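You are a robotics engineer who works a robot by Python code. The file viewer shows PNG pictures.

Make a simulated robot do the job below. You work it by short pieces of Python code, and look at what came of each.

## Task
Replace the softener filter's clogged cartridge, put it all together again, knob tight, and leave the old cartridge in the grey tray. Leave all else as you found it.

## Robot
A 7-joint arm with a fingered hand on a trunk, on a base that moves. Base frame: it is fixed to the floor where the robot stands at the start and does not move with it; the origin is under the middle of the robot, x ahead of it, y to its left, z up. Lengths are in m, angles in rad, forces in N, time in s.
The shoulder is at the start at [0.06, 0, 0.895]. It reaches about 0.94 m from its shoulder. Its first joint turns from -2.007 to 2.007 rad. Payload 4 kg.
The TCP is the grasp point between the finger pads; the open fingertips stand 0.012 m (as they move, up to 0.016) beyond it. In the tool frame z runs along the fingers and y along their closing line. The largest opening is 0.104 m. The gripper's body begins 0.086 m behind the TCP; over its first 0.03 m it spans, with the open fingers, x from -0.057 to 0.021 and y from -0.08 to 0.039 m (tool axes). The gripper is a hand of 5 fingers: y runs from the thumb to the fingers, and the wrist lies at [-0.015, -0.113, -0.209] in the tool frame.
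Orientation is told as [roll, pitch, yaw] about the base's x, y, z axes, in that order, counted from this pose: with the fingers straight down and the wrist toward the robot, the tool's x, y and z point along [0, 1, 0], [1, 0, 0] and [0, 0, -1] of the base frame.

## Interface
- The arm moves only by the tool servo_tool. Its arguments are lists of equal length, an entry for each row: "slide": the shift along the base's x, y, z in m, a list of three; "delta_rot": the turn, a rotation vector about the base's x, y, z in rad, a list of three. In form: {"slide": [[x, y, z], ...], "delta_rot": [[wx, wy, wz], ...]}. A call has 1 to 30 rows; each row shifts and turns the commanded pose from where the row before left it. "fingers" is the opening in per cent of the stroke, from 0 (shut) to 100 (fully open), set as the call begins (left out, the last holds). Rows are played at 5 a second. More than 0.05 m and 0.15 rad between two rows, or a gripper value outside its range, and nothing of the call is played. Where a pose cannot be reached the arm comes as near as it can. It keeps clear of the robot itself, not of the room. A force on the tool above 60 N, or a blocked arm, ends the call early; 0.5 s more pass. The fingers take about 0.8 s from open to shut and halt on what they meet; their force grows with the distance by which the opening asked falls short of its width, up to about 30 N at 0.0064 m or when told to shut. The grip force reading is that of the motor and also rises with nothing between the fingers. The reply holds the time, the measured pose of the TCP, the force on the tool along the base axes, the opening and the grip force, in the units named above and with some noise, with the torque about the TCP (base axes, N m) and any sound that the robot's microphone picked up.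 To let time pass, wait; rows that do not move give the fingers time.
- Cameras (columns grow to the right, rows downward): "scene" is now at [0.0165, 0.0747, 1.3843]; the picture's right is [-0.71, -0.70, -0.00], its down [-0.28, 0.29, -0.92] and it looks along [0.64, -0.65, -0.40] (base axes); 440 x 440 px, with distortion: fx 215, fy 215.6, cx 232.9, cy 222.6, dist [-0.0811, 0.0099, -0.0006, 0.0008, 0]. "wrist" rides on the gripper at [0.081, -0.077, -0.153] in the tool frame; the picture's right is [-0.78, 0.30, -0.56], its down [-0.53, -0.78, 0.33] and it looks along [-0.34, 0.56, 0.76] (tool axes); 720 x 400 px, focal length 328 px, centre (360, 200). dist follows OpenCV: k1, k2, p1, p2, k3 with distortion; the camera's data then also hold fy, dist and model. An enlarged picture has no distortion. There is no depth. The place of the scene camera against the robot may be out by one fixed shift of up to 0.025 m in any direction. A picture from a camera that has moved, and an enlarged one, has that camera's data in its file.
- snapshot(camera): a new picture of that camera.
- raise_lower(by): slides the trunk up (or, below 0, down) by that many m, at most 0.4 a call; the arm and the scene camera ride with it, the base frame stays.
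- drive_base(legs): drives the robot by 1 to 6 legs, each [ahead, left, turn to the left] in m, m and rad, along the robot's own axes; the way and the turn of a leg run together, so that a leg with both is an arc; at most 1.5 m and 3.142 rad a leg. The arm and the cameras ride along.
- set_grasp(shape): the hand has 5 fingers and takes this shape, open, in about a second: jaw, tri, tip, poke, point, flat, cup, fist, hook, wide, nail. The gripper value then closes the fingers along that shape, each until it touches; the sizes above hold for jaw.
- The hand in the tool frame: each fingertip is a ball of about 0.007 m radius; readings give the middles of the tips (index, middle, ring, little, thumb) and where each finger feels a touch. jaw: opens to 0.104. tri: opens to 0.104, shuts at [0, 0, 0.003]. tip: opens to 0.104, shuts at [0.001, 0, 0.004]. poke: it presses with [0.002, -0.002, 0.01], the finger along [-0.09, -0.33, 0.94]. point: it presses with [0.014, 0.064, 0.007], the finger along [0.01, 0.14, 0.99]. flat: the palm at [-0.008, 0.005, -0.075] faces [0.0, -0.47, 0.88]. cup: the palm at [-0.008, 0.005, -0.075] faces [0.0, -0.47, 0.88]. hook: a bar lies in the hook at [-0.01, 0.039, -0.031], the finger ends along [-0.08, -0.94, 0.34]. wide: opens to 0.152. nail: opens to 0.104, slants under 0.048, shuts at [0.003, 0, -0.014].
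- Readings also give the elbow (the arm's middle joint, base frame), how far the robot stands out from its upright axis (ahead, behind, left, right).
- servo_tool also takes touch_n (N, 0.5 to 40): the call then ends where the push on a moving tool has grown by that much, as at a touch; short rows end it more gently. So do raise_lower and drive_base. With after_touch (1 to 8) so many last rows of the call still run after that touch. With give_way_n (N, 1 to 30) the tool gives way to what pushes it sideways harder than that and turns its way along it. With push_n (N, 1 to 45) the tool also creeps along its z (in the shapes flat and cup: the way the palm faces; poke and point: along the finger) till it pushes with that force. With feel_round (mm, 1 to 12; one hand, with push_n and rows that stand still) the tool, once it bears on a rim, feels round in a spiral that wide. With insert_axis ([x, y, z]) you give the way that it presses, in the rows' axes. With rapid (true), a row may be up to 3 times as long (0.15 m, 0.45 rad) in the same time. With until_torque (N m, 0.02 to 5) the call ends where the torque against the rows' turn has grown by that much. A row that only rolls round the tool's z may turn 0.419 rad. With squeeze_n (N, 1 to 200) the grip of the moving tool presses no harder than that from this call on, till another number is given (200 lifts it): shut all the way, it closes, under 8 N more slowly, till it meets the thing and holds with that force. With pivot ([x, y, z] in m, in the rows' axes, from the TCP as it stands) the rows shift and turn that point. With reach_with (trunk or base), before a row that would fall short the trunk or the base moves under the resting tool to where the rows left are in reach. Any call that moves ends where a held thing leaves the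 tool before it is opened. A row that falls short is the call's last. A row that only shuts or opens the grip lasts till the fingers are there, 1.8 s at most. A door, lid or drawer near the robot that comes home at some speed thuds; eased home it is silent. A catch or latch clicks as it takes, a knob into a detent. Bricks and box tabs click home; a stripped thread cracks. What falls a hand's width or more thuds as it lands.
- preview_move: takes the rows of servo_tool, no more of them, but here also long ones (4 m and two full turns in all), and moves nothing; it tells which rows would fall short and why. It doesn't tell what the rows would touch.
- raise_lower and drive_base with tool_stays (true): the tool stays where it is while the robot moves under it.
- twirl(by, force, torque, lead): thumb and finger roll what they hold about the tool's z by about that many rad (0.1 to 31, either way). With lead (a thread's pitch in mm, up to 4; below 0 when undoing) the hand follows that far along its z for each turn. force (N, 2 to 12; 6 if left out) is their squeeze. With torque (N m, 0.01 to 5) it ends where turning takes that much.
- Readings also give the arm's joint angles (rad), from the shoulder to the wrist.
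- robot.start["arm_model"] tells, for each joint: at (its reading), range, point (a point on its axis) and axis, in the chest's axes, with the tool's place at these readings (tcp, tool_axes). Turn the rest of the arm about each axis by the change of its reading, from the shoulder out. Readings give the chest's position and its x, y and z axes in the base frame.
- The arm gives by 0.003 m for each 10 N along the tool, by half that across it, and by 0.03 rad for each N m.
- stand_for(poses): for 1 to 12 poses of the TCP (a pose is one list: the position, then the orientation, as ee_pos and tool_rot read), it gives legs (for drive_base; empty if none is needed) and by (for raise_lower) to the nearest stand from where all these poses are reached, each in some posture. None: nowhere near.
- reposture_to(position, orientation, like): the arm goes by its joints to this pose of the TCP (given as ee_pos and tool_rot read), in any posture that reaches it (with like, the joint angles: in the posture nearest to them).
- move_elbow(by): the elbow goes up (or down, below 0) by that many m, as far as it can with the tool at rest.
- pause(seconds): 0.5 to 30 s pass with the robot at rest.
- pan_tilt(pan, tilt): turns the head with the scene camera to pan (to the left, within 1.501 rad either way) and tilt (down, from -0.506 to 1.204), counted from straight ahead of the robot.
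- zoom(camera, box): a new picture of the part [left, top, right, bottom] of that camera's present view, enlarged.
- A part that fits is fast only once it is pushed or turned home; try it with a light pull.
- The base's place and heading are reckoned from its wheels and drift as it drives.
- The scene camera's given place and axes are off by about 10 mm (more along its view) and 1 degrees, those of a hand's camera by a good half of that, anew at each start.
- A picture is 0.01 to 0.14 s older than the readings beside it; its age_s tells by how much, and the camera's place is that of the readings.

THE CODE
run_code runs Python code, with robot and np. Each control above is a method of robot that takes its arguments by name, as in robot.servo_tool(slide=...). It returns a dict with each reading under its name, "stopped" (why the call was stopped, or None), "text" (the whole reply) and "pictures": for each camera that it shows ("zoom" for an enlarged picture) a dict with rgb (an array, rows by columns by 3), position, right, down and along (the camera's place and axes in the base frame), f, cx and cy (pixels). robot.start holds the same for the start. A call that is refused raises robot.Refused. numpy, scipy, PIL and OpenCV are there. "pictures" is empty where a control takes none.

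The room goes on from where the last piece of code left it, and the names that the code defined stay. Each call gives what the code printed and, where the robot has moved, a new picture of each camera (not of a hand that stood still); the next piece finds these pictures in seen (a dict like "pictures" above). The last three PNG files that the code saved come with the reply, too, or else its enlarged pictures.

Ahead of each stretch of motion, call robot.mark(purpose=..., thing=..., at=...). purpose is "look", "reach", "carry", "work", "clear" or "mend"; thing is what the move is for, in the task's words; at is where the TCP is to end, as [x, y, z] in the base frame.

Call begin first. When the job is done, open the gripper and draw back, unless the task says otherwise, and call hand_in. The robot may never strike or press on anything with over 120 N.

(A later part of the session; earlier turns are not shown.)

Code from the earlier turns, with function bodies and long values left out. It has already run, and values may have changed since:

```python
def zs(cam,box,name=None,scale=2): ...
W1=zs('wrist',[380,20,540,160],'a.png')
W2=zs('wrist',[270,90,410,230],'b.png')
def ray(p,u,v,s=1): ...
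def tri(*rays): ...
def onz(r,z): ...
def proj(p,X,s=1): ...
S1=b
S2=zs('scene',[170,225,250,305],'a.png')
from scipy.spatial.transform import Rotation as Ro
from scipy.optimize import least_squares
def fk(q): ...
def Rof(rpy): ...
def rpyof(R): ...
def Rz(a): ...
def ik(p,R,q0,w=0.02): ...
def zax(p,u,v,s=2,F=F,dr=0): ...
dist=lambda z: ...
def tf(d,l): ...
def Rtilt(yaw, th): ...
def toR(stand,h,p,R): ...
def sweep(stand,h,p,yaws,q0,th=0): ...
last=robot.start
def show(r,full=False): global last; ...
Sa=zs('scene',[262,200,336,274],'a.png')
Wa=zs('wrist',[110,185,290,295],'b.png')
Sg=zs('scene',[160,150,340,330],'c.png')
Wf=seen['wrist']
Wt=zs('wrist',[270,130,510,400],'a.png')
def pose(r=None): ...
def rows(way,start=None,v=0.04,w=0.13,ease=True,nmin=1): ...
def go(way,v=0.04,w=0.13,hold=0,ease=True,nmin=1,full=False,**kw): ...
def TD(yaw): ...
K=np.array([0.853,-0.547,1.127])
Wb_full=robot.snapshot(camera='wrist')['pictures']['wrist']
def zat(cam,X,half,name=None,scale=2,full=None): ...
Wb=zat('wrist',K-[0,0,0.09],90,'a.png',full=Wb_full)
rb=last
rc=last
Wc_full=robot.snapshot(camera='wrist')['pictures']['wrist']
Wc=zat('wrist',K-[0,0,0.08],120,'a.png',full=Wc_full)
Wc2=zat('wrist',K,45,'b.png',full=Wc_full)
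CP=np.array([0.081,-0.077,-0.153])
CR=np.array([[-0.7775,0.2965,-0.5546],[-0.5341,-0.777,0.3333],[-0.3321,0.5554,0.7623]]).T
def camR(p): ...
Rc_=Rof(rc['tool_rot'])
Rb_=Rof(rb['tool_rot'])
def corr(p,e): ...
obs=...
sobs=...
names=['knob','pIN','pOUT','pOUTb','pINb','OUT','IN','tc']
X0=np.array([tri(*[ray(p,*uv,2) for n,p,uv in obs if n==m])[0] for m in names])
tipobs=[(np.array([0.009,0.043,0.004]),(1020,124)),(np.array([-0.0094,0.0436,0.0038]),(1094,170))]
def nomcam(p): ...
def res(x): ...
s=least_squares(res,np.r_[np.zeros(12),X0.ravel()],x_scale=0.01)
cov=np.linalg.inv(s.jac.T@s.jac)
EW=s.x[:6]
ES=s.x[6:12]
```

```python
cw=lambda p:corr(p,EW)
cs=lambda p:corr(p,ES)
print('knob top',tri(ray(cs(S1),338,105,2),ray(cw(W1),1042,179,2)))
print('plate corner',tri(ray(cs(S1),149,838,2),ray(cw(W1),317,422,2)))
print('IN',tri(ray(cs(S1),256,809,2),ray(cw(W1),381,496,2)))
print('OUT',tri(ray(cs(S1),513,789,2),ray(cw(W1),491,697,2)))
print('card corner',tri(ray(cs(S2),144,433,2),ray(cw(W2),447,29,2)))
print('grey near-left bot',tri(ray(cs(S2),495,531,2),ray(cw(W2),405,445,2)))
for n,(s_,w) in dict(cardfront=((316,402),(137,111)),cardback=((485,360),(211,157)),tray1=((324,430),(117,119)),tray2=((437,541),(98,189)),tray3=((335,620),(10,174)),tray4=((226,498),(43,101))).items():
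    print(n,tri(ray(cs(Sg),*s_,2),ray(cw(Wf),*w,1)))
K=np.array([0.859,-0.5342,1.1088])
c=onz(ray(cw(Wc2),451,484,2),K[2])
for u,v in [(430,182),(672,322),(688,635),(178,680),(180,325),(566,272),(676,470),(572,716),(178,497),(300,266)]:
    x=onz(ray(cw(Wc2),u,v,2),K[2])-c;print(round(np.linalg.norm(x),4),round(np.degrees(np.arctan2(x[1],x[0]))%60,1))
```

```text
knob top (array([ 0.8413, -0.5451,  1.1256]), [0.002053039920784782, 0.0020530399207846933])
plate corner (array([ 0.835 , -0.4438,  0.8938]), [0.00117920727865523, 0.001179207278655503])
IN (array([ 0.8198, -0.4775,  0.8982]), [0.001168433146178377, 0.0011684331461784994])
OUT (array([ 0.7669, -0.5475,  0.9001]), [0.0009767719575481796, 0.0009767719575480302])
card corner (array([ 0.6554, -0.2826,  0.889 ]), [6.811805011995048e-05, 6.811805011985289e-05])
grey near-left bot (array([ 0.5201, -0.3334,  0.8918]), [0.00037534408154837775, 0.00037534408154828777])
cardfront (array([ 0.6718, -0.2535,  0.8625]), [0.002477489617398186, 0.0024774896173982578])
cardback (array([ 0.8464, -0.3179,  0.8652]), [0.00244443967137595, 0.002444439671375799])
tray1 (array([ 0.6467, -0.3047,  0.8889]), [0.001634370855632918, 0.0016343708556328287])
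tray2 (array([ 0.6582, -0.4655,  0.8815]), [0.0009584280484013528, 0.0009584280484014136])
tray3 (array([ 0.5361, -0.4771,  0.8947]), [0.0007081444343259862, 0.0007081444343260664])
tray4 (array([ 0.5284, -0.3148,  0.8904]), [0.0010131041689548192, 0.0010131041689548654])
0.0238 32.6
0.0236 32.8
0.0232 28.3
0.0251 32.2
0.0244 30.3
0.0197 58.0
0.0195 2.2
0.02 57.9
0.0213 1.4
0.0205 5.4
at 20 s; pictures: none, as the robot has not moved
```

```python
obs1=[('knob',W1,(1042,179)),('pIN',W1,(317,422)),('IN',W1,(381,496)),('OUT',W1,(491,697)),('cardf',W2,(447,29))]
sobs1=[('knob',S1,(338,105)),('pIN',S1,(149,838)),('IN',S1,(256,809)),('OUT',S1,(513,789)),('pOUT',S1,(623,799)),('pINb',S1,(152,685)),('cardf',S2,(144,433)),('tc',S1,(630,577))]
obs2=obs+[('cardf',Wf,(274,222)),('cardb',Wf,(422,314)),('cardb',Wt,(190,86)),('cardb',Wb_full,(110,466))]
sobs2=sobs+[('cardf',Sg,(316,402)),('cardb',Sg,(485,360))]
names2=names+['cardf','cardb']
X0=np.r_[s.x[12:],[0.67,-0.253,0.86],[0.846,-0.318,0.86]]
def scam(p,es,sh,head):
    q=corr(p,es);q['position']=q['position']+Rz(head)@sh;return q
def res2(x,use1=True):
    ew,es,sh,dr=x[:6],x[6:12],x[12:15],x[15:18];X=dict(zip(names2,x[18:].reshape(-1,3)));r=[]
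    X1={n:Rz(dr[2])@(v-[0.4,-0.9,0])+[0.4+dr[0],-0.9+dr[1],0] for n,v in X.items()}
    def sg(p,Xp): 
        d=np.linalg.norm(Xp-p['position']);return np.hypot(1.5,2*p['f']*np.hypot(0.0004/d,0.001))
    for n,p,uv in obs2: r+=list((proj(corr(p,ew),X[n],2)-uv)/sg(p,X[n]))
    for n,p,uv in sobs2: r+=list((proj(scam(p,es,sh,1.221),X[n],2)-uv)/2)
    for n,p,uv in obs1: r+=list((proj(corr(p,ew),X1[n],2)-uv)/sg(p,X1[n]))
    for n,p,uv in sobs1: r+=list((proj(scam(p,es,sh,0),X1[n],2)-uv)/2)
    for t,uv in tipobs: r+=list((proj(corr(nomcam(Wc),ew),t,2)-uv)/5)
    r+=list(ew/[.004,.004,.006,.01,.01,.01])+list(es/[.008,.008,.012,.017,.017,.017])+list(sh/0.015)+list(dr/[.04,.04,.05])
    zs_=np.array([X[n][2] for n in names[1:7]]);r+=list((zs_-zs_.mean())/0.0005)
    c=np.mean([X[n] for n in names[1:5]],axis=0);r+=list((c[:2]-X['knob'][:2])/0.001)
    r+=[(X['cardf'][2]-X['tc'][2]-0.001)/0.001,(X['cardb'][2]-X['tc'][2]-0.001)/0.001]
    return np.array(r)
s2=least_squares(res2,np.r_[EW,ES,np.zeros(6),X0],x_scale=0.01)
print(s2.x[:6],s2.x[6:12],s2.x[12:15],s2.x[15:18],s2.cost);print(dict(zip(names2,s2.x[18:].reshape(-1,3))));print(np.round(s2.fun,1))
cov=np.linalg.inv(s2.jac.T@s2.jac);print(np.sqrt(np.diag(cov))[:24])
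```

```text
[-0.0014  0.0019  0.0053  0.0122  0.0051  0.0033] [ 0.0095 -0.0038 -0.0199 -0.0137 -0.0087 -0.0007] [ 0.0173  0.0063 -0.0132] [ 0.024 -0.034  0.013] 25.031156475978225
{'knob': array([ 0.8592, -0.5345,  1.1087]), 'pIN': array([ 0.8565, -0.4272,  0.8629]), 'pOUT': array([ 0.757 , -0.5656,  0.8628]), 'pOUTb': array([ 0.8621, -0.641 ,  0.8631]), 'pINb': array([ 0.9613, -0.5032,  0.8633]), 'OUT': array([ 0.789 , -0.5409,  0.8636]), 'IN': array([ 0.8433, -0.465 ,  0.8638]), 'tc': array([ 0.9191, -0.7199,  0.856 ]), 'cardf': array([ 0.6696, -0.2535,  0.8575]), 'cardb': array([ 0.8482, -0.3177,  0.8573])}
[ 0.1 -0.6  0.4  0.1 -0.3  0.1 -0.5  0.  -0.1 -0.7 -0.3 -1.3  0.6  0.3  0.6  0.  -0.3 -0.3  0.   0.   0.6  0.7  0.5  0.9  0.  -0.1  0.2 -0.2  0.
 -0.5  0.6  0.3  0.4  0.3 -0.2 -0.1  0.3  0.4 -0.8 -0.8 -0.3 -0.4  0.9  0.5 -0.7  0.1 -1.7  1.3  0.1  2.1  0.  -0.5 -0.5 -0.4  0.1 -0.   0.5 -0.2
  0.4 -0.4 -0.5 -0.6 -0.2  0.3  0.   0.3 -0.5  0.6 -0.   0.4 -0.4  0.3  0.  -0.9 -0.2  0.3 -0.1  0.   0.7  0.3  1.  -0.7  0.4 -0.5  0.6  1.3  0.6
  0.7  0.1 -0.7  0.1  0.2 -1.5  0.3 -1.7 -0.3 -0.2 -0.1 -0.   0.4 -0.3  0.5  0.9  1.2  0.5  0.3  1.2 -0.5 -1.7 -0.8 -0.5 -0.   1.2  0.4 -0.9  0.6
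 -0.9  0.3 -0.8 -0.8 -0.2  0.1  0.8  1.   0.1  0.3  0.5  0.2]
[0.0007 0.0006 0.0012 0.0017 0.0013 0.0026 0.0057 0.0056 0.0041 0.0024 0.0039 0.0028 0.0034 0.006  0.0061 0.0039 0.0027 0.0042 0.0004 0.0004 0.0014
 0.0007 0.0007 0.0025]
at 20 s; pictures: none, as the robot has not moved
```

```python
EW=s2.x[:6];ES=s2.x[6:12];SH=s2.x[12:15];DR=s2.x[15:18]
cs=lambda p:scam(p,ES,SH,1.221)
cs1=lambda p:scam(p,ES,SH,0)
K=s2.x[18:21].copy();ZT=0.856
K1=Rz(DR[2])@(K-[0.4,-0.9,0])+[0.4+DR[0],-0.9+DR[1],0]
S1c=cs1(S1)
for n,(u,v,wpx) in dict(knobtop=(338,105,132),knobbot=(340,147,132),washtop=(342,172,81),collartop=(344,199,127),collarbot=(347,255,127),flange=(351,312,124),carttop=(353,324,162),bowlsh=(352,285,230),basetop=(371,628,262),basebot=(375,735,250)).items():
    z=zax(S1c,u,v,2,K1[:2]);print(n,round(z,4),'dia',round(wpx/2/S1['f']*((np.r_[K1[:2],z]-S1c['position'])@S1c['along']),4))
go([([K[0],K[1],1.135],TD(-1.03)),([K[0],K[1],1.1055],None)],v=0.02,hold=2,fingers=62)
Wd=zat('wrist',K,75,'a.png')
print(onz(ray(cw(Wd),720,400,2),1.1))
```

```text
knobtop 1.1082 dia 0.0459
knobbot 1.0933 dia 0.0461
washtop 1.0843 dia 0.0284
collartop 1.0745 dia 0.0447
collarbot 1.0541 dia 0.0451
flange 1.0329 dia 0.0443
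carttop 1.0284 dia 0.058
bowlsh 1.0429 dia 0.0819
basetop 0.9093 dia 0.098
basebot 0.865 dia 0.0949
{'clock': 22.2, 'ee_pos': [0.8592, -0.5321, 1.1057], 'tool_rot': [0.004, 0.001, -1.033], 'wrist_force': [1.2, -0.6, 0.4], 'torque': [-0.04, -0.01, 0.0], 'opening': 0.0623, 'grip_force': 0.1} STOP: None
    mean force : [0.04, 0.2, -0.1]
    joints allow a turn about the tool's z of : [1.745, -5.061]
[ 0.8589 -0.5412  1.1   ]
at 22 s; pictures: scene, wrist, a.png
```

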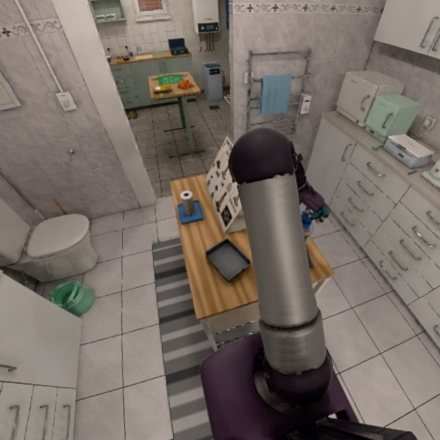

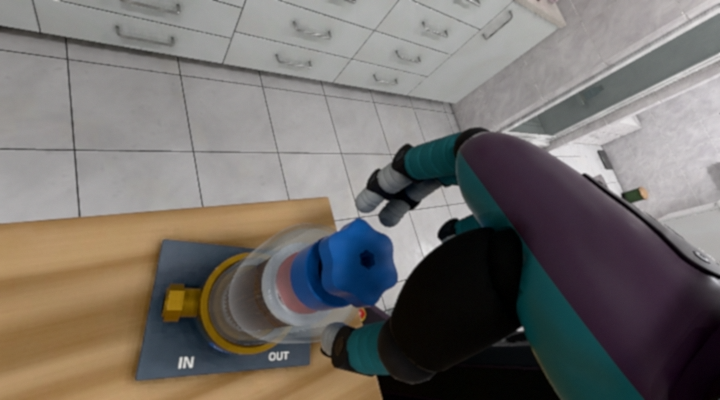

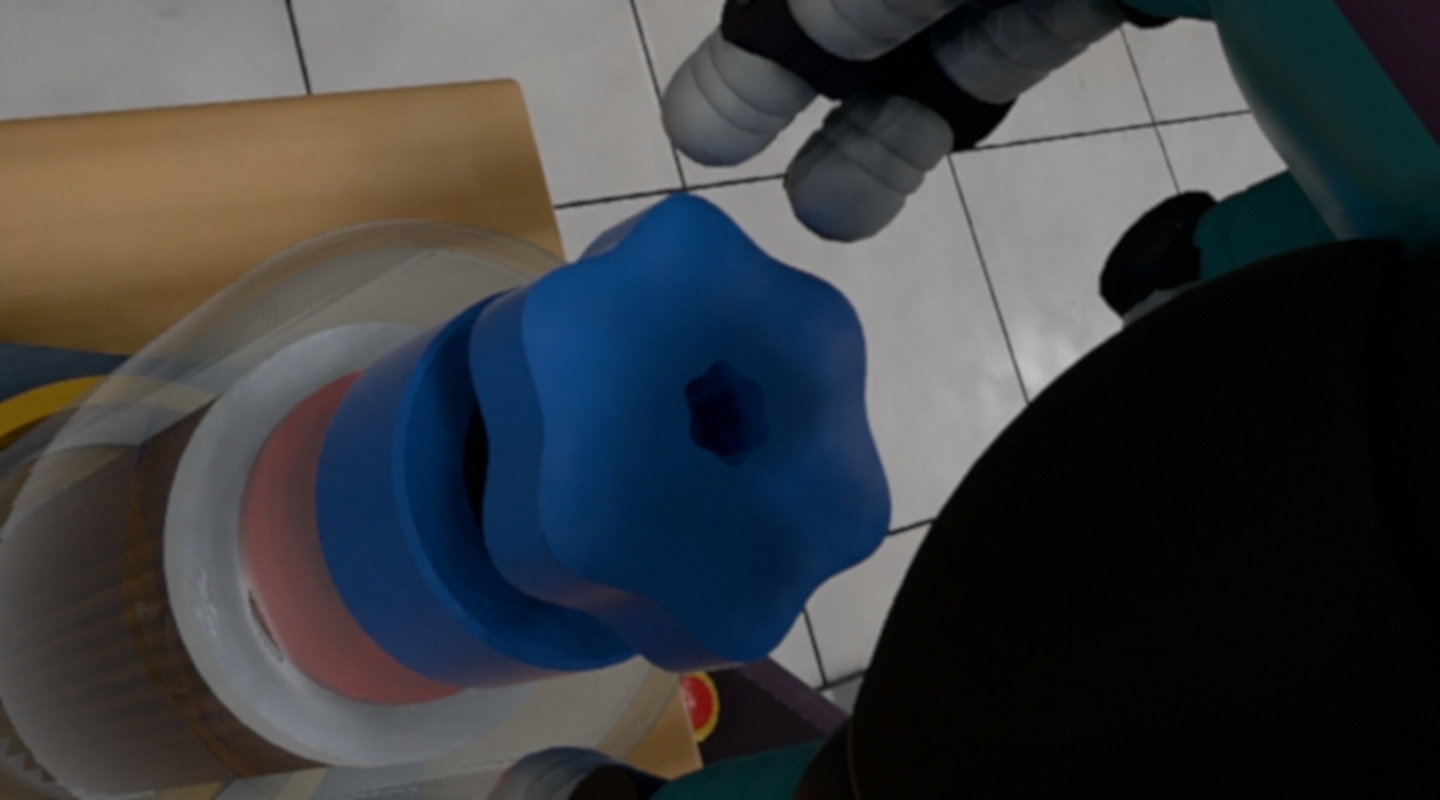

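```python
sn=robot.snapshot(camera='wrist');print(sn.keys(),sn['text'])
def avgcam(n=6):
    ps=[robot.snapshot(camera='wrist')['pictures']['wrist'] for _ in range(n)]
    return np.array([p['position'] for p in ps]),np.array([camR(p) for p in ps])
a,b=avgcam();print(a,Ro.from_matrix(b).as_rotvec())
print(Wd['position'],onz(ray(cw(Wd),727,412,2),K[2]))
o,d=ray(corr(nomcam(Wd),EW),727,412,2);print('tool frame',o+d*((-0.003)-o[2])/d[2])
```

```text
dict_keys(['stopped', 'text', 'taken', 'pictures']) taken
[[ 0.8887 -0.4255  1.2592]
 [ 0.8887 -0.4255  1.2592]
 [ 0.8887 -0.4255  1.2592]
 [ 0.8887 -0.4255  1.2592]
 [ 0.8887 -0.4255  1.2592]
 [ 0.8887 -0.4255  1.2592]] [[ 1.3117 -2.3245  0.8492]
 [ 1.3117 -2.3245  0.8492]
 [ 1.3117 -2.3245  0.8492]
 [ 1.3117 -2.3245  0.8492]
 [ 1.3117 -2.3245  0.8492]
 [ 1.3117 -2.3245  0.8492]]
[ 0.8887 -0.4255  1.2592] [ 0.8591 -0.5348  1.1087]
tool frame [-0.0003  0.002  -0.003 ]
at 22 s; pictures: none, as the robot has not moved
```

```python
Z=[0,0,0]
robot.mark(purpose='work',thing='knob: unscrew',at=[K[0],K[1],1.1055])
r=show(robot.servo_tool(slide=[[0.0004,-0.0021,0],Z,Z,Z,Z],delta_rot=[Z]*5,fingers=0,squeeze_n=20),True)
We=zat('wrist',K,75,'a.png')
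```

```text
clock: 23.8
ee_pos: [0.8595, -0.5357, 1.1048]
tool_rot: [0.004, 0.001, -1.033]
wrist_force: [0.8, -1.0, 0.5]
mean force: [0.26, -0.47, 0.36]
torque: [-0.01, -0.01, 0.04]
opening: 0.0386
grip_force: 19.8
shape: tri
fingertips: [[0.0087, 0.0244, 0.004], [-0.0082, 0.0258, 0.0045], [-0.0251, -0.0063, -0.0565], [-0.0356, -0.0074, -0.063], [0.0, -0.0288, 0.0031]]
touch: [[0.0082, 0.0213, 0.0046], [-0.0073, 0.0212, 0.0044], -, -, [0.0016, -0.0228, 0.0024]]
joint angles: [0.026, 0.768, -0.552, 1.484, -0.288, 1.126, 1.93]
elbow: [0.5239, -0.5982, 1.4983]
joints allow a turn about the tool's z of: [1.745, -5.061]
trunk travel left (down, up): [-0.825, 0.165]
robot x, y, heading: [0.4135, -0.8821, 1.221]
stands out: [0.594, 0.276, 0.276, 0.35]
chest position: [0.4204, -0.8806, 1.25]
chest axes: [[0.3456, 0.9384, -0.0026], [-0.9384, 0.3456, 0.005], [0.0056, 0.0007, 1.0]]
head pan, tilt: [-0.298, 0.848]
at 24 s; pictures: scene, wrist, a.png
```

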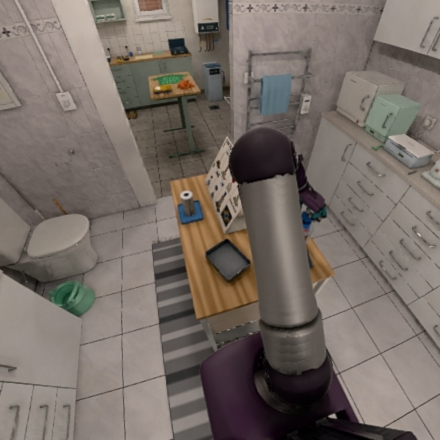

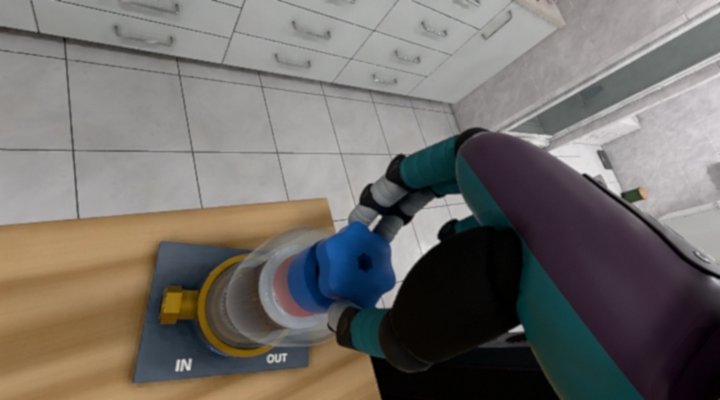

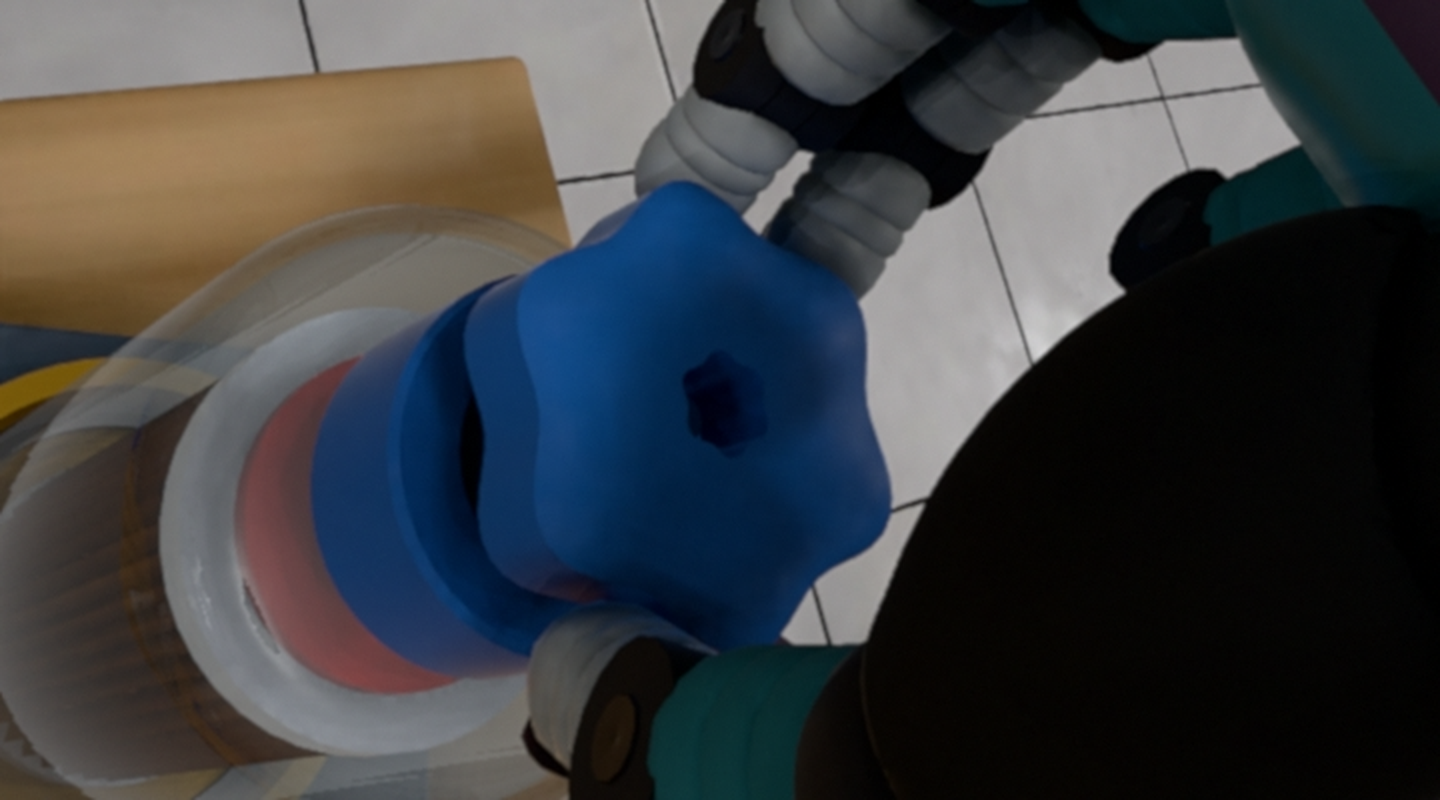

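```python
def toolpt(p,u,v,z,s=2):
    o,d=ray(corr(nomcam(p),EW),u,v,s);return o+d*(z-o[2])/d[2]
print(toolpt(We,725,403,-0.003))
log=[]
for i in range(6):
    r=robot.servo_tool(slide=[Z],delta_rot=[[0,0,0.05]],until_torque=1.2);last=r
    print(r['clock'],r['ee_pos'],r['tool_rot'],r['wrist_force'],r['torque'],r['fingertips'][0],r['fingertips'][4],r['stopped'])
    if r['stopped']: break
Wg=zat('wrist',K,75,'a.png')
```

```text
[ 0.0004 -0.0005 -0.003 ]
24.7 [0.859, -0.5361, 1.1045] [0.003, 0.002, -0.982] [1.6, -1.9, 2.2] [-0.04, 0.01, -0.06] [0.0087, 0.0244, 0.004] [0.0011, -0.028, 0.0029] None
25.5 [0.8582, -0.5374, 1.1044] [-0.001, 0.0, -0.937] [-0.5, -2.3, 2.2] [-0.03, -0.01, -0.15] [0.0087, 0.0244, 0.004] [0.0011, -0.028, 0.0029] None
26.1 [0.8585, -0.5373, 1.1044] [-0.002, 0.001, -0.891] [-0.1, -2.6, 1.8] [-0.02, 0.03, -0.11] [0.0087, 0.0244, 0.004] [0.0011, -0.028, 0.0029] None
26.8 [0.8586, -0.5373, 1.1044] [0.003, 0.002, -0.838] [0.3, -2.7, 2.0] [0.0, -0.02, -0.14] [0.0087, 0.0244, 0.004] [0.0011, -0.028, 0.0029] None
27.4 [0.8585, -0.5375, 1.1044] [0.002, 0.0, -0.789] [1.1, 0.3, 2.4] [0.0, 0.0, -0.12] [0.0087, 0.0244, 0.004] [0.0011, -0.028, 0.0029] None
28.0 [0.8588, -0.5368, 1.1056] [-0.002, 0.0, -0.738] [1.9, 0.1, 2.8] [0.01, 0.0, -0.09] [0.0081, 0.025, 0.0037] [0.0011, -0.028, 0.0029] None
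at 28 s; pictures: scene, wrist, a.png
```

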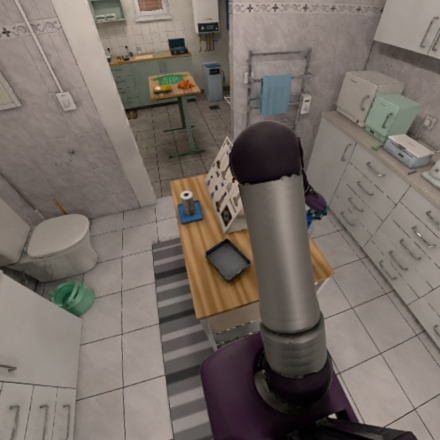

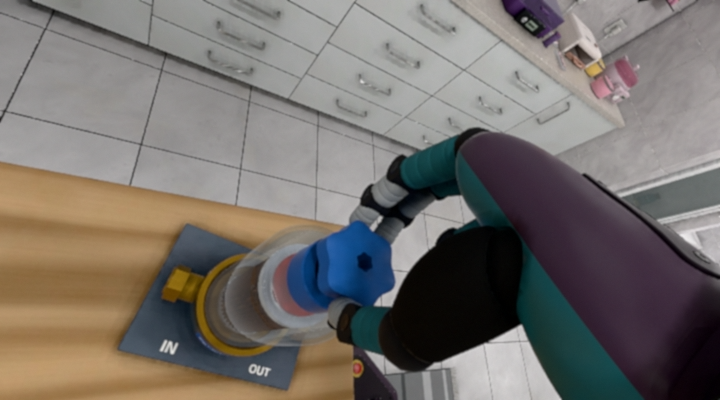

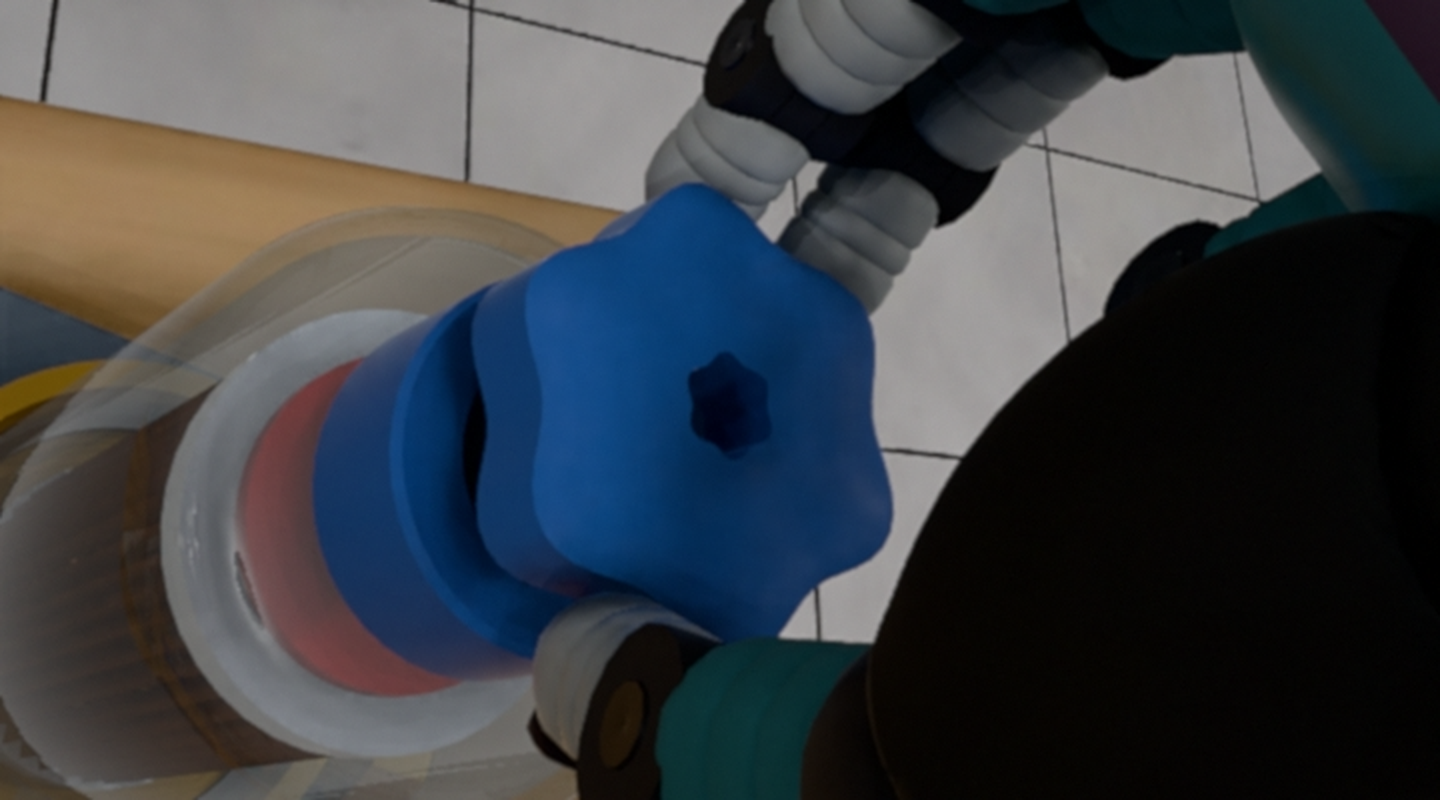

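```python
XP=dict(zip(names2,s2.x[18:].reshape(-1,3)))
wf=robot.snapshot(camera='wrist')['pictures']['wrist']
print({n:proj(cw(wf),XP[n]).round(1) for n in ('pIN','pINb','pOUT','IN','OUT')})
def brief(r):
    global last
    last=r
    print(r['clock'],r['ee_pos'],r['tool_rot'],'F',r['wrist_force'],r.get('mean force'),'T',r['torque'],'op',r['opening'],r['grip_force'],r['stopped'],{k:r[k] for k in r if k not in robot.start and k not in ('mean force','touch',"joints allow a turn about the tool's z of")})
    return r
def roll(a,step=0.25,dz=0,**kw):
    n=int(np.ceil(abs(a)/step))+1
    w=np.ones(n);w[[0,-1]]=0.5;w/=w.sum()
    P,R=pose();ax=-R[:,2]
    return brief(robot.servo_tool(slide=[(np.array([0,0,dz*x])).tolist() for x in w],delta_rot=[[0,0,a*x] for x in w],**kw))
r=roll(1.5,give_way_n=3)
print(r['text'])
```

```text
{'pIN': array([117.6, 349.4]), 'pINb': array([187. , 224.5]), 'pOUT': array([286.9, 390.4]), 'IN': array([168.2, 347.4]), 'OUT': array([258.4, 370.5])}
30.0 [0.8597, -0.5353, 1.1059] [-0.002, 0.002, 0.766] F [1.4, 1.8, -4.4] None T [0.05, -0.05, -0.03] op 0.0338 19.5 None {}
clock: 30.0
ee_pos: [0.8597, -0.5353, 1.1059]
tool_rot: [-0.002, 0.002, 0.766]
wrist_force: [1.4, 1.8, -4.4]
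torque: [0.05, -0.05, -0.03]
opening: 0.0338
grip_force: 19.5
shape: tri
fingertips: [[0.0094, 0.0251, 0.004], [-0.0077, 0.0249, 0.0034], [-0.0253, -0.0043, -0.066], [-0.0371, -0.0057, -0.0699], [-0.002, -0.0287, 0.0029]]
touch: [[0.0082, 0.0217, 0.0038], [-0.0073, 0.0207, 0.004], -, -, [-0.0009, -0.023, 0.0033]]
joint angles: [1.131, 0.506, 0.534, 1.906, -0.506, 0.176, 0.188]
elbow: [0.6015, -0.8093, 1.5526]
joints allow a turn about the tool's z of: [3.491, -3.142]
trunk travel left (down, up): [-0.825, 0.165]
robot x, y, heading: [0.4134, -0.8819, 1.221]
stands out: [0.534, 0.276, 0.276, 0.366]
chest position: [0.4201, -0.8806, 1.2503]
chest axes: [[0.345, 0.9386, -0.0023], [-0.9386, 0.345, 0.0058], [0.0062, 0.0001, 1.0]]
head pan, tilt: [-0.298, 0.848]
at 30 s; pictures: scene, wrist
```

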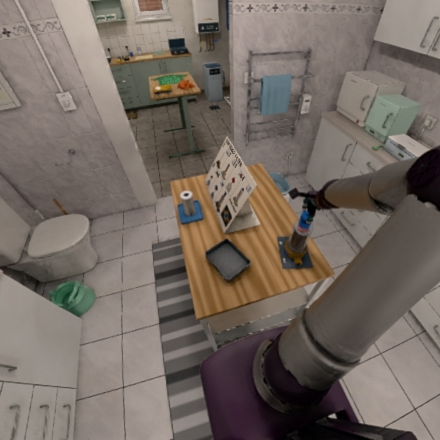

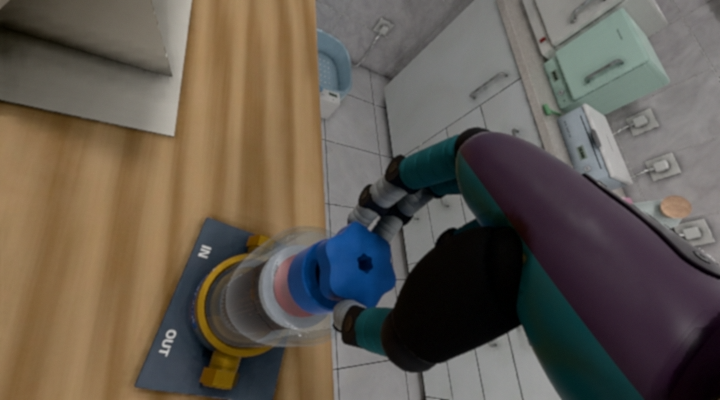

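```python
r=roll(2.39,give_way_n=3)
print(r['joint angles'],r['elbow'],r['fingertips'])
Sk=zat('scene',K-[0,0,0.03],37,'a.png')
Wk=zat('wrist',K,75,'b.png')
```

```text
32.8 [0.8588, -0.5341, 1.1066] [-0.008, -0.001, -3.124] F [-5.5, 1.7, -1.3] None T [0.04, 0.03, -0.04] op 0.0349 19.4 None {}
[1.173, 1.311, 1.316, 0.983, -0.668, 1.864, -2.115] [0.7747, -0.8094, 1.3321] [[0.0086, 0.0257, 0.004], [-0.0077, 0.0249, 0.0034], [-0.0253, -0.0043, -0.066], [-0.0371, -0.0057, -0.0699], [-0.0001, -0.0273, 0.0034]]
at 33 s; pictures: scene, wrist, a.png, b.png
```

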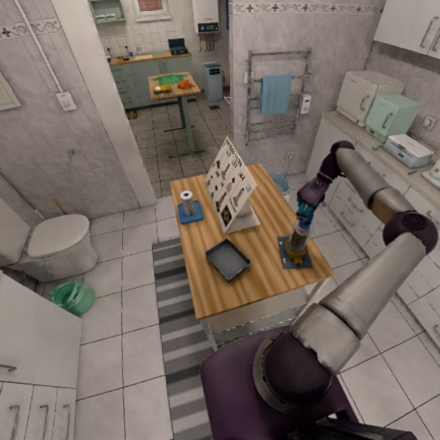

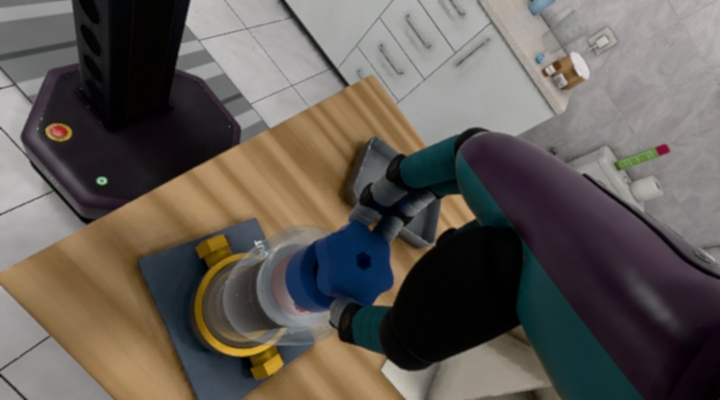

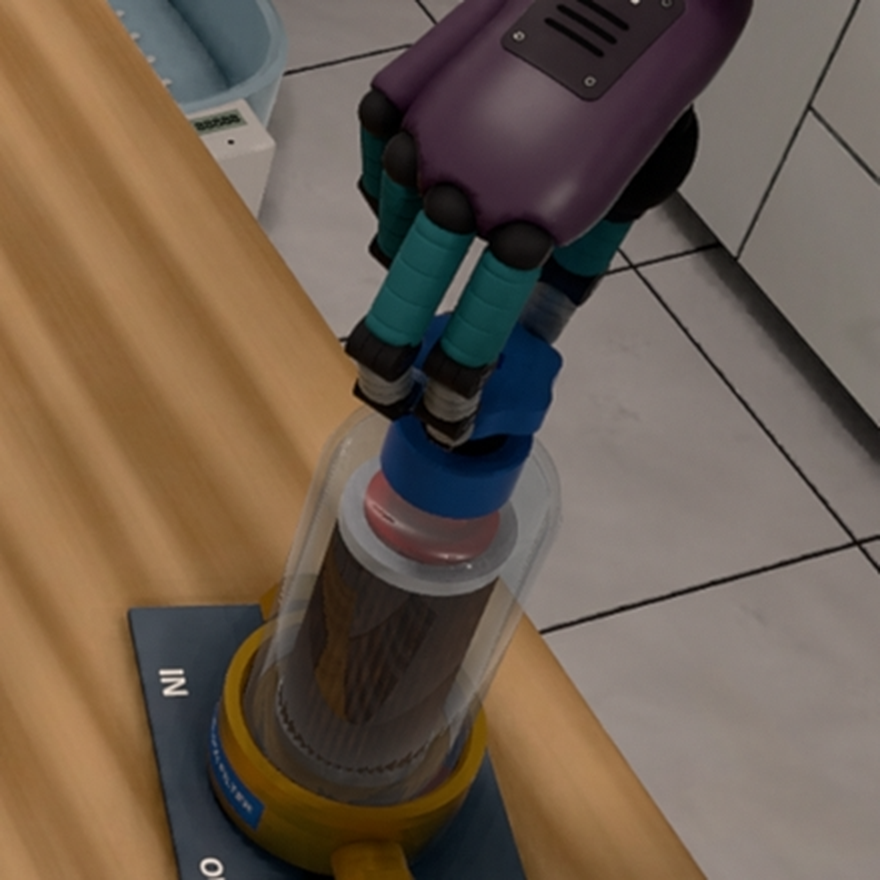

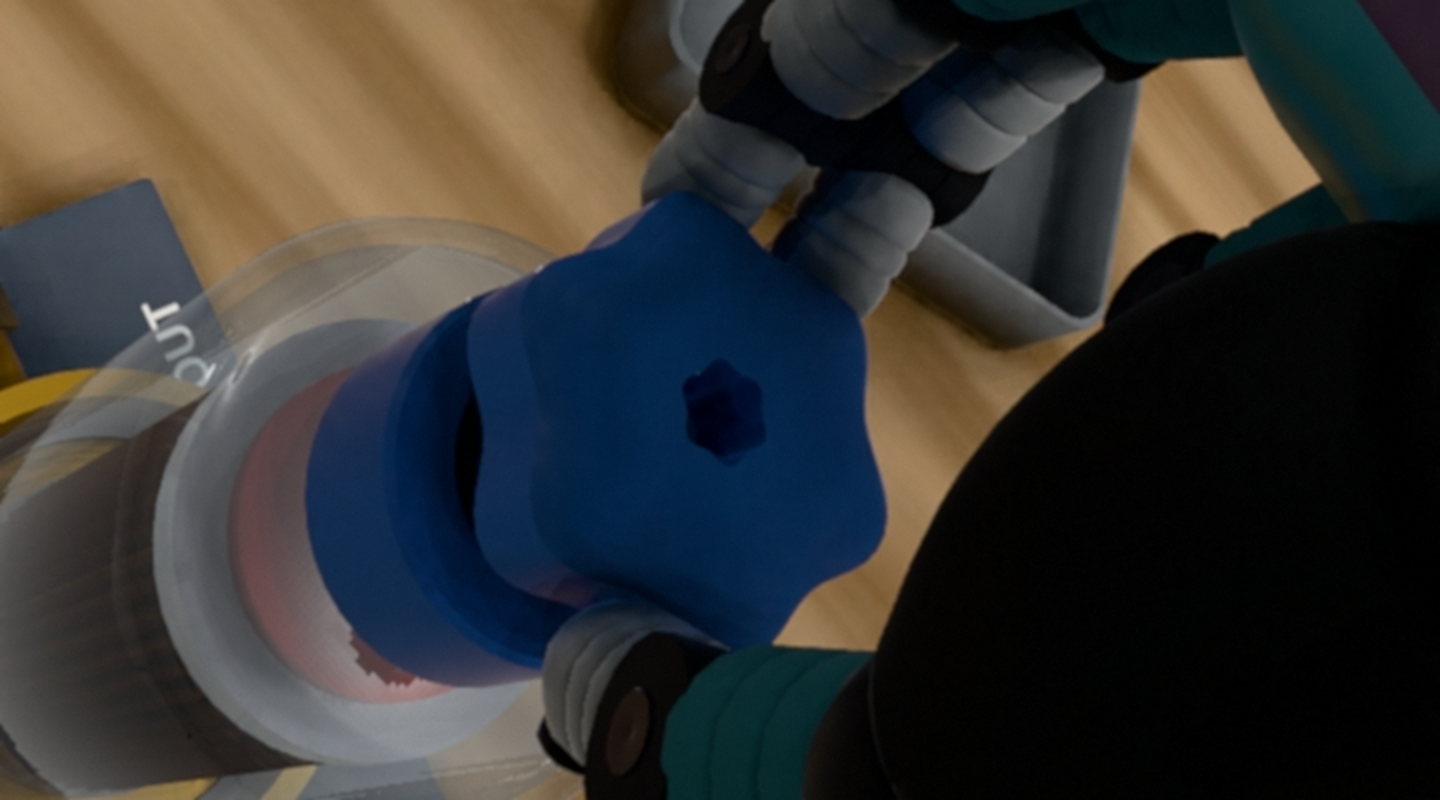

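```python
turned=4.19
r=brief(robot.servo_tool(slide=[[0,0,0.0015],Z,Z],delta_rot=[Z]*3))
def regrip(back,zt,op=64,yaw_to=None):
    P,R=pose()
    n=int(np.ceil(abs(back)/0.36))+1
    w=np.ones(n);w[[0,-1]]=0.5;w/=w.sum()
    brief(robot.servo_tool(slide=[Z],delta_rot=[Z],fingers=op))
    P,R=pose()
    d=np.array([K[0],K[1],zt])-P
    r=brief(robot.servo_tool(slide=[(d*x).tolist() for x in w],delta_rot=[[0,0,back*x] for x in w]))
    return r
if r['mean force'][2]<-2:
    regrip(-4.19,1.1062)
    Wk=zat('wrist',K,75,'b.png')
    print(last['joint angles'],last['elbow'])
```

```text
33.4 [0.8587, -0.5343, 1.1068] [-0.005, -0.001, -3.12] F [-3.6, 2.3, -1.2] [-3.36, 1.95, -1.42] T [0.05, 0.05, -0.04] op 0.0348 20.1 None {}
at 33 s; pictures: scene, wrist
```

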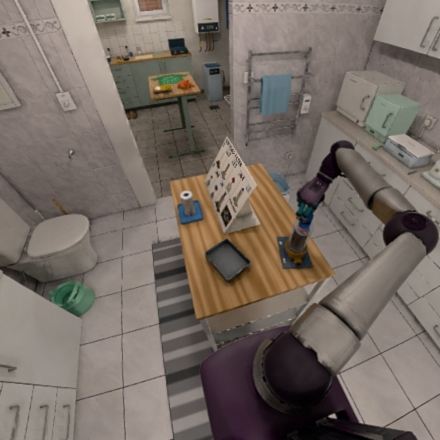

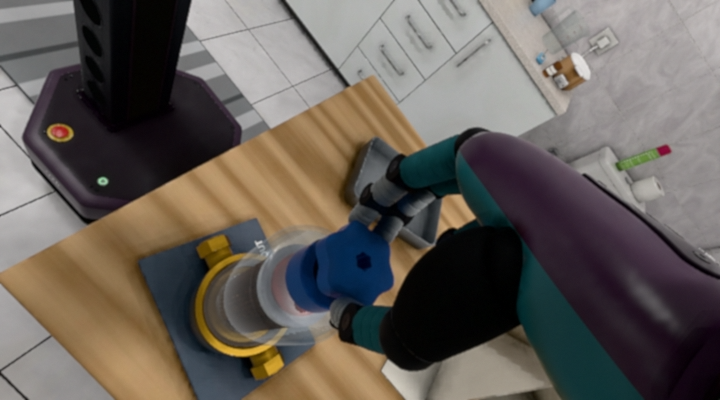

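```python
regrip(-4.19,1.1062)
print(last['joint angles'],last['elbow'])
Wk=zat('wrist',K,75,'b.png')
import cv2
def knobhole(p,z=-0.003,guess=None):
    """centre of the dark hole in the blue knob's top, in the tool frame"""
    im=p['rgb'].astype(float);c=corr(nomcam(p),EW)
    g=proj(c,[0,0,z]) if guess is None else guess
    R=int(0.010*p['f']/0.187);u0,v0=int(g[0]),int(g[1])
    sub=cv2.GaussianBlur(im[v0-R:v0+R,u0-R:u0+R,1],(0,0),1.2)
    th=(np.percentile(sub,4)+np.median(sub))/2
    n,lab,st,ce=cv2.connectedComponentsWithStats((sub<th).astype(np.uint8))
    i=1+np.argmax(st[1:,4]);pts=np.argwhere(lab==i)[:,::-1].astype(np.float32)
    M=cv2.moments(cv2.convexHull(pts));u,v=M['m10']/M['m00']+u0-R+0.5,M['m01']/M['m00']+v0-R+0.5
    return toolpt(p,u,v,z,1),(2*u,2*v)
print(knobhole(We),knobhole(Wk))
```

```text
35.9 [0.8583, -0.5343, 1.107] [-0.005, -0.01, -3.115] F [-0.8, -0.3, 0.0] [-0.19, 0.43, -0.38] T [0.0, 0.0, 0.01] op 0.0672 0.2 None {}
40.0 [0.8629, -0.5353, 1.1071] [-0.009, 0.005, -1.029] F [-0.1, -0.6, 0.1] None T [0.0, 0.0, 0.02] op 0.0671 0.1 None {}
[0.22, 0.724, -0.264, 1.461, -0.485, 1.192, 2.044] [0.56, -0.6277, 1.5061]
(array([ 0.0011, -0.0011, -0.003 ]), (718.0694803330462, 404.43267298306057)) (array([-0.003 , -0.0018, -0.003 ]), (737.04514024788, 408.6707110241357))
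at 40 s; pictures: scene, wrist, b.png
```

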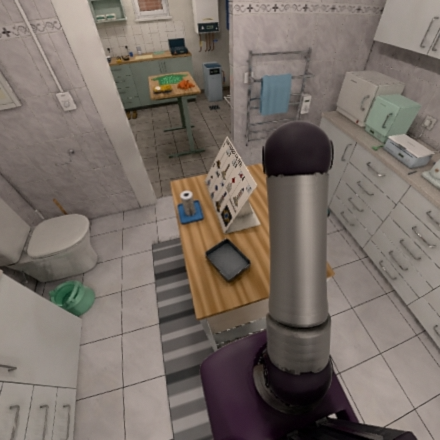

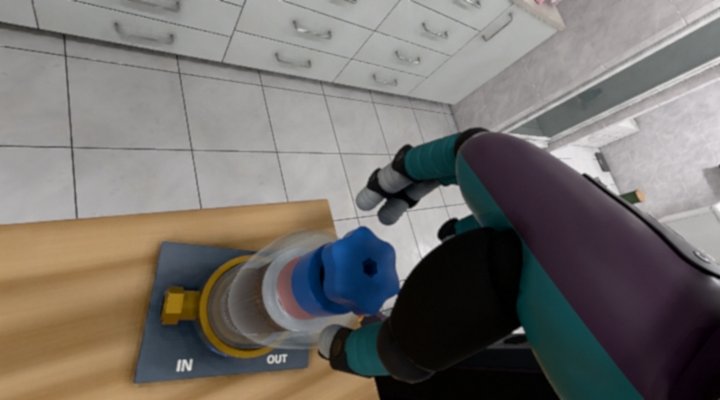

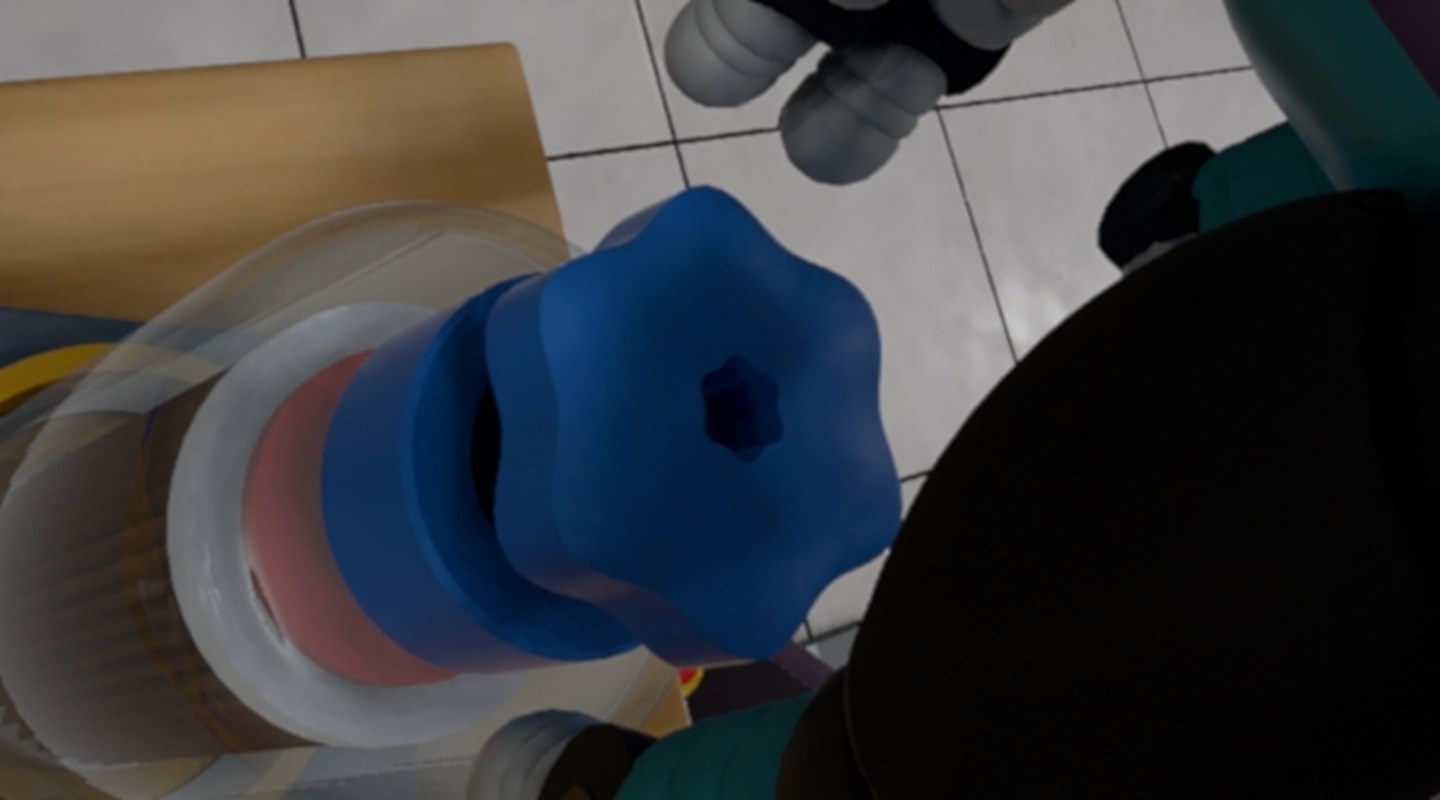

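```python
def grip_knob(zt,sq=20):
    P,R=pose();d=np.array([K[0],K[1]-0.0005,zt])-P
    rv=Ro.from_matrix(TD(rpyof(R)[2])@R.T).as_rotvec()
    r=brief(robot.servo_tool(slide=[d.tolist(),Z],delta_rot=[rv.tolist(),Z],fingers=0,squeeze_n=sq))
    print('   ',r.get('touch'))
    return r
grip_knob(1.1065,15)
r=roll(4.19,step=0.3,dz=0.003,give_way_n=3);turned+=4.19
Wk=zat('wrist',K,75,'b.png')
```

```text
40.9 [0.8589, -0.535, 1.1059] [0.003, -0.004, -1.037] F [-0.6, -0.8, -0.5] None T [-0.01, 0.04, 0.0] op 0.0465 0.1 None {}
    [None, [-0.007, 0.0237, 0.004], None, None, None]
44.7 [0.8534, -0.5327, 1.1138] [-0.025, 0.005, -3.124] F [-7.1, 2.2, 0.4] None T [-0.01, 0.04, -0.02] op 0.0009 15.5 None {}
at 45 s; pictures: scene, wrist, b.png
```

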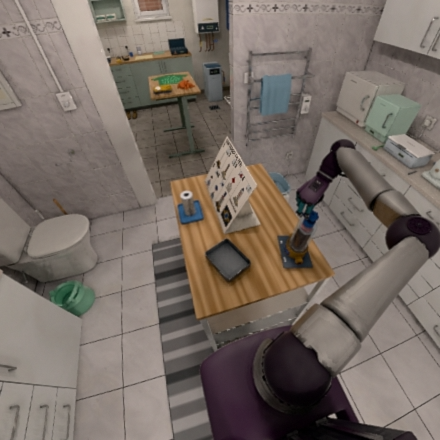

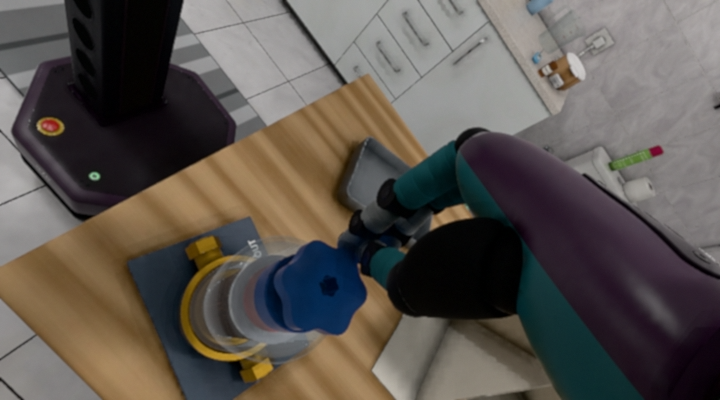

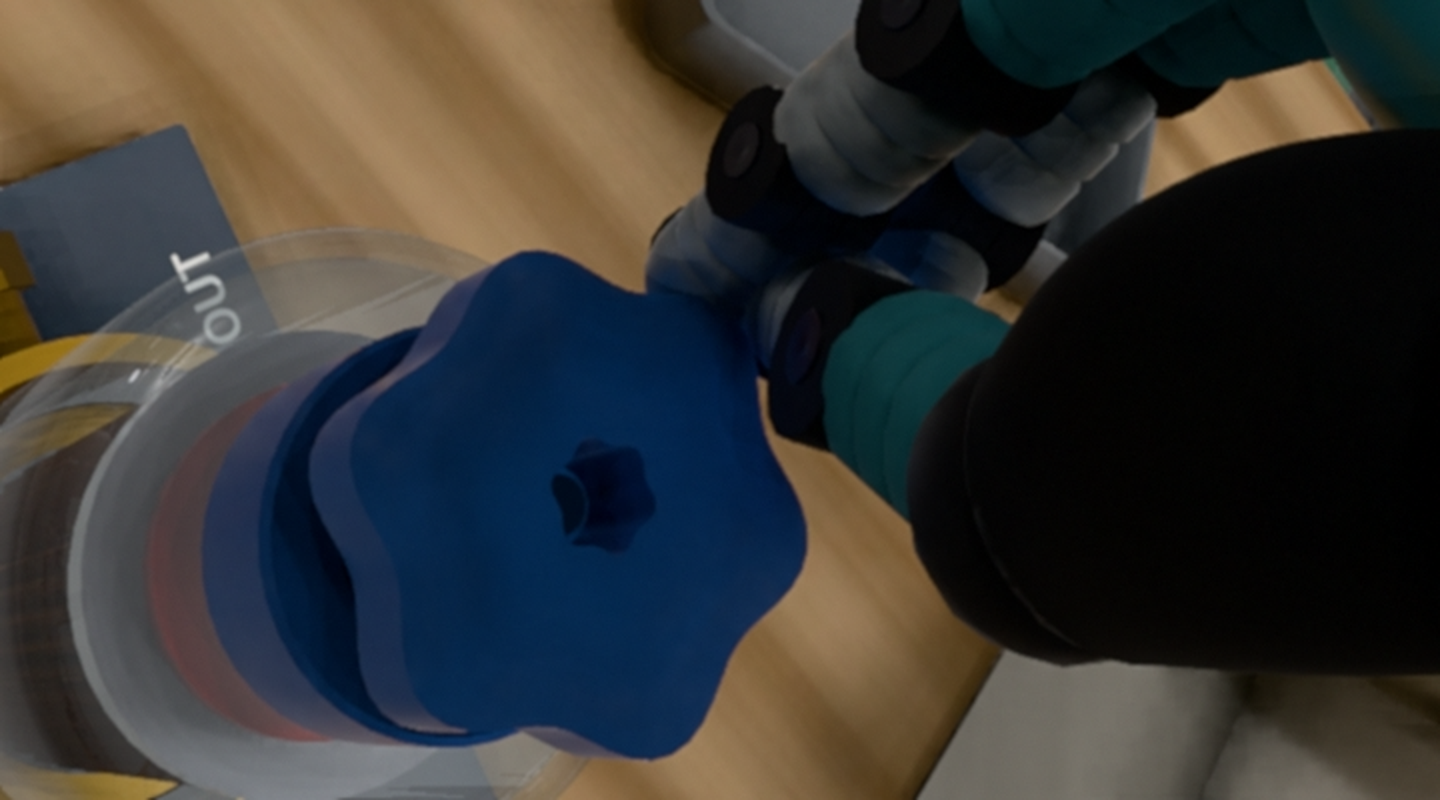

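```python
print(last['text'])
Sm=zs('scene',[262,200,336,274],'a.png')
Wm=zs('wrist',[70,180,466,400],'b.png')
wf=robot.snapshot(camera='wrist')['pictures']['wrist']
print({n:proj(cw(Wm),XP[n],2).round(1) for n in ('pIN','pINb','pOUT','pOUTb','OUT','knob')})
print(onz(ray(cw(Wk),603,495,2),1.11))
```

```text
clock: 44.7
ee_pos: [0.8534, -0.5327, 1.1138]
tool_rot: [-0.025, 0.005, -3.124]
wrist_force: [-7.1, 2.2, 0.4]
torque: [-0.01, 0.04, -0.02]
opening: 0.0009
grip_force: 15.5
shape: tri
fingertips: [[0.0096, 0.0079, 0.0045], [-0.0102, 0.0096, 0.0009], [-0.0257, -0.007, -0.0627], [-0.0359, -0.0071, -0.0675], [-0.0003, 0.0079, -0.0021]]
joint angles: [1.199, 1.323, 1.382, 1.019, -0.702, 1.859, -2.08]
elbow: [0.7749, -0.8193, 1.3292]
joints allow a turn about the tool's z of: [5.934, -0.873]
trunk travel left (down, up): [-0.825, 0.165]
robot x, y, heading: [0.4135, -0.882, 1.221]
stands out: [0.581, 0.276, 0.276, 0.451]
chest position: [0.4203, -0.8804, 1.2502]
chest axes: [[0.3454, 0.9384, -0.0023], [-0.9384, 0.3454, 0.0051], [0.0056, 0.0004, 1.0]]
head pan, tilt: [-0.298, 0.848]
{'pIN': array([862.1, 596.2]), 'pINb': array([474.9, 878.5]), 'pOUT': array([652.2, 142.1]), 'pOUTb': array([222.5, 298.6]), 'OUT': array([669.7, 256.3]), 'knob': array([1023.1,  330.2])}
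[ 0.8736 -0.5445  1.11  ]
at 45 s; pictures: a.png, b.png
```

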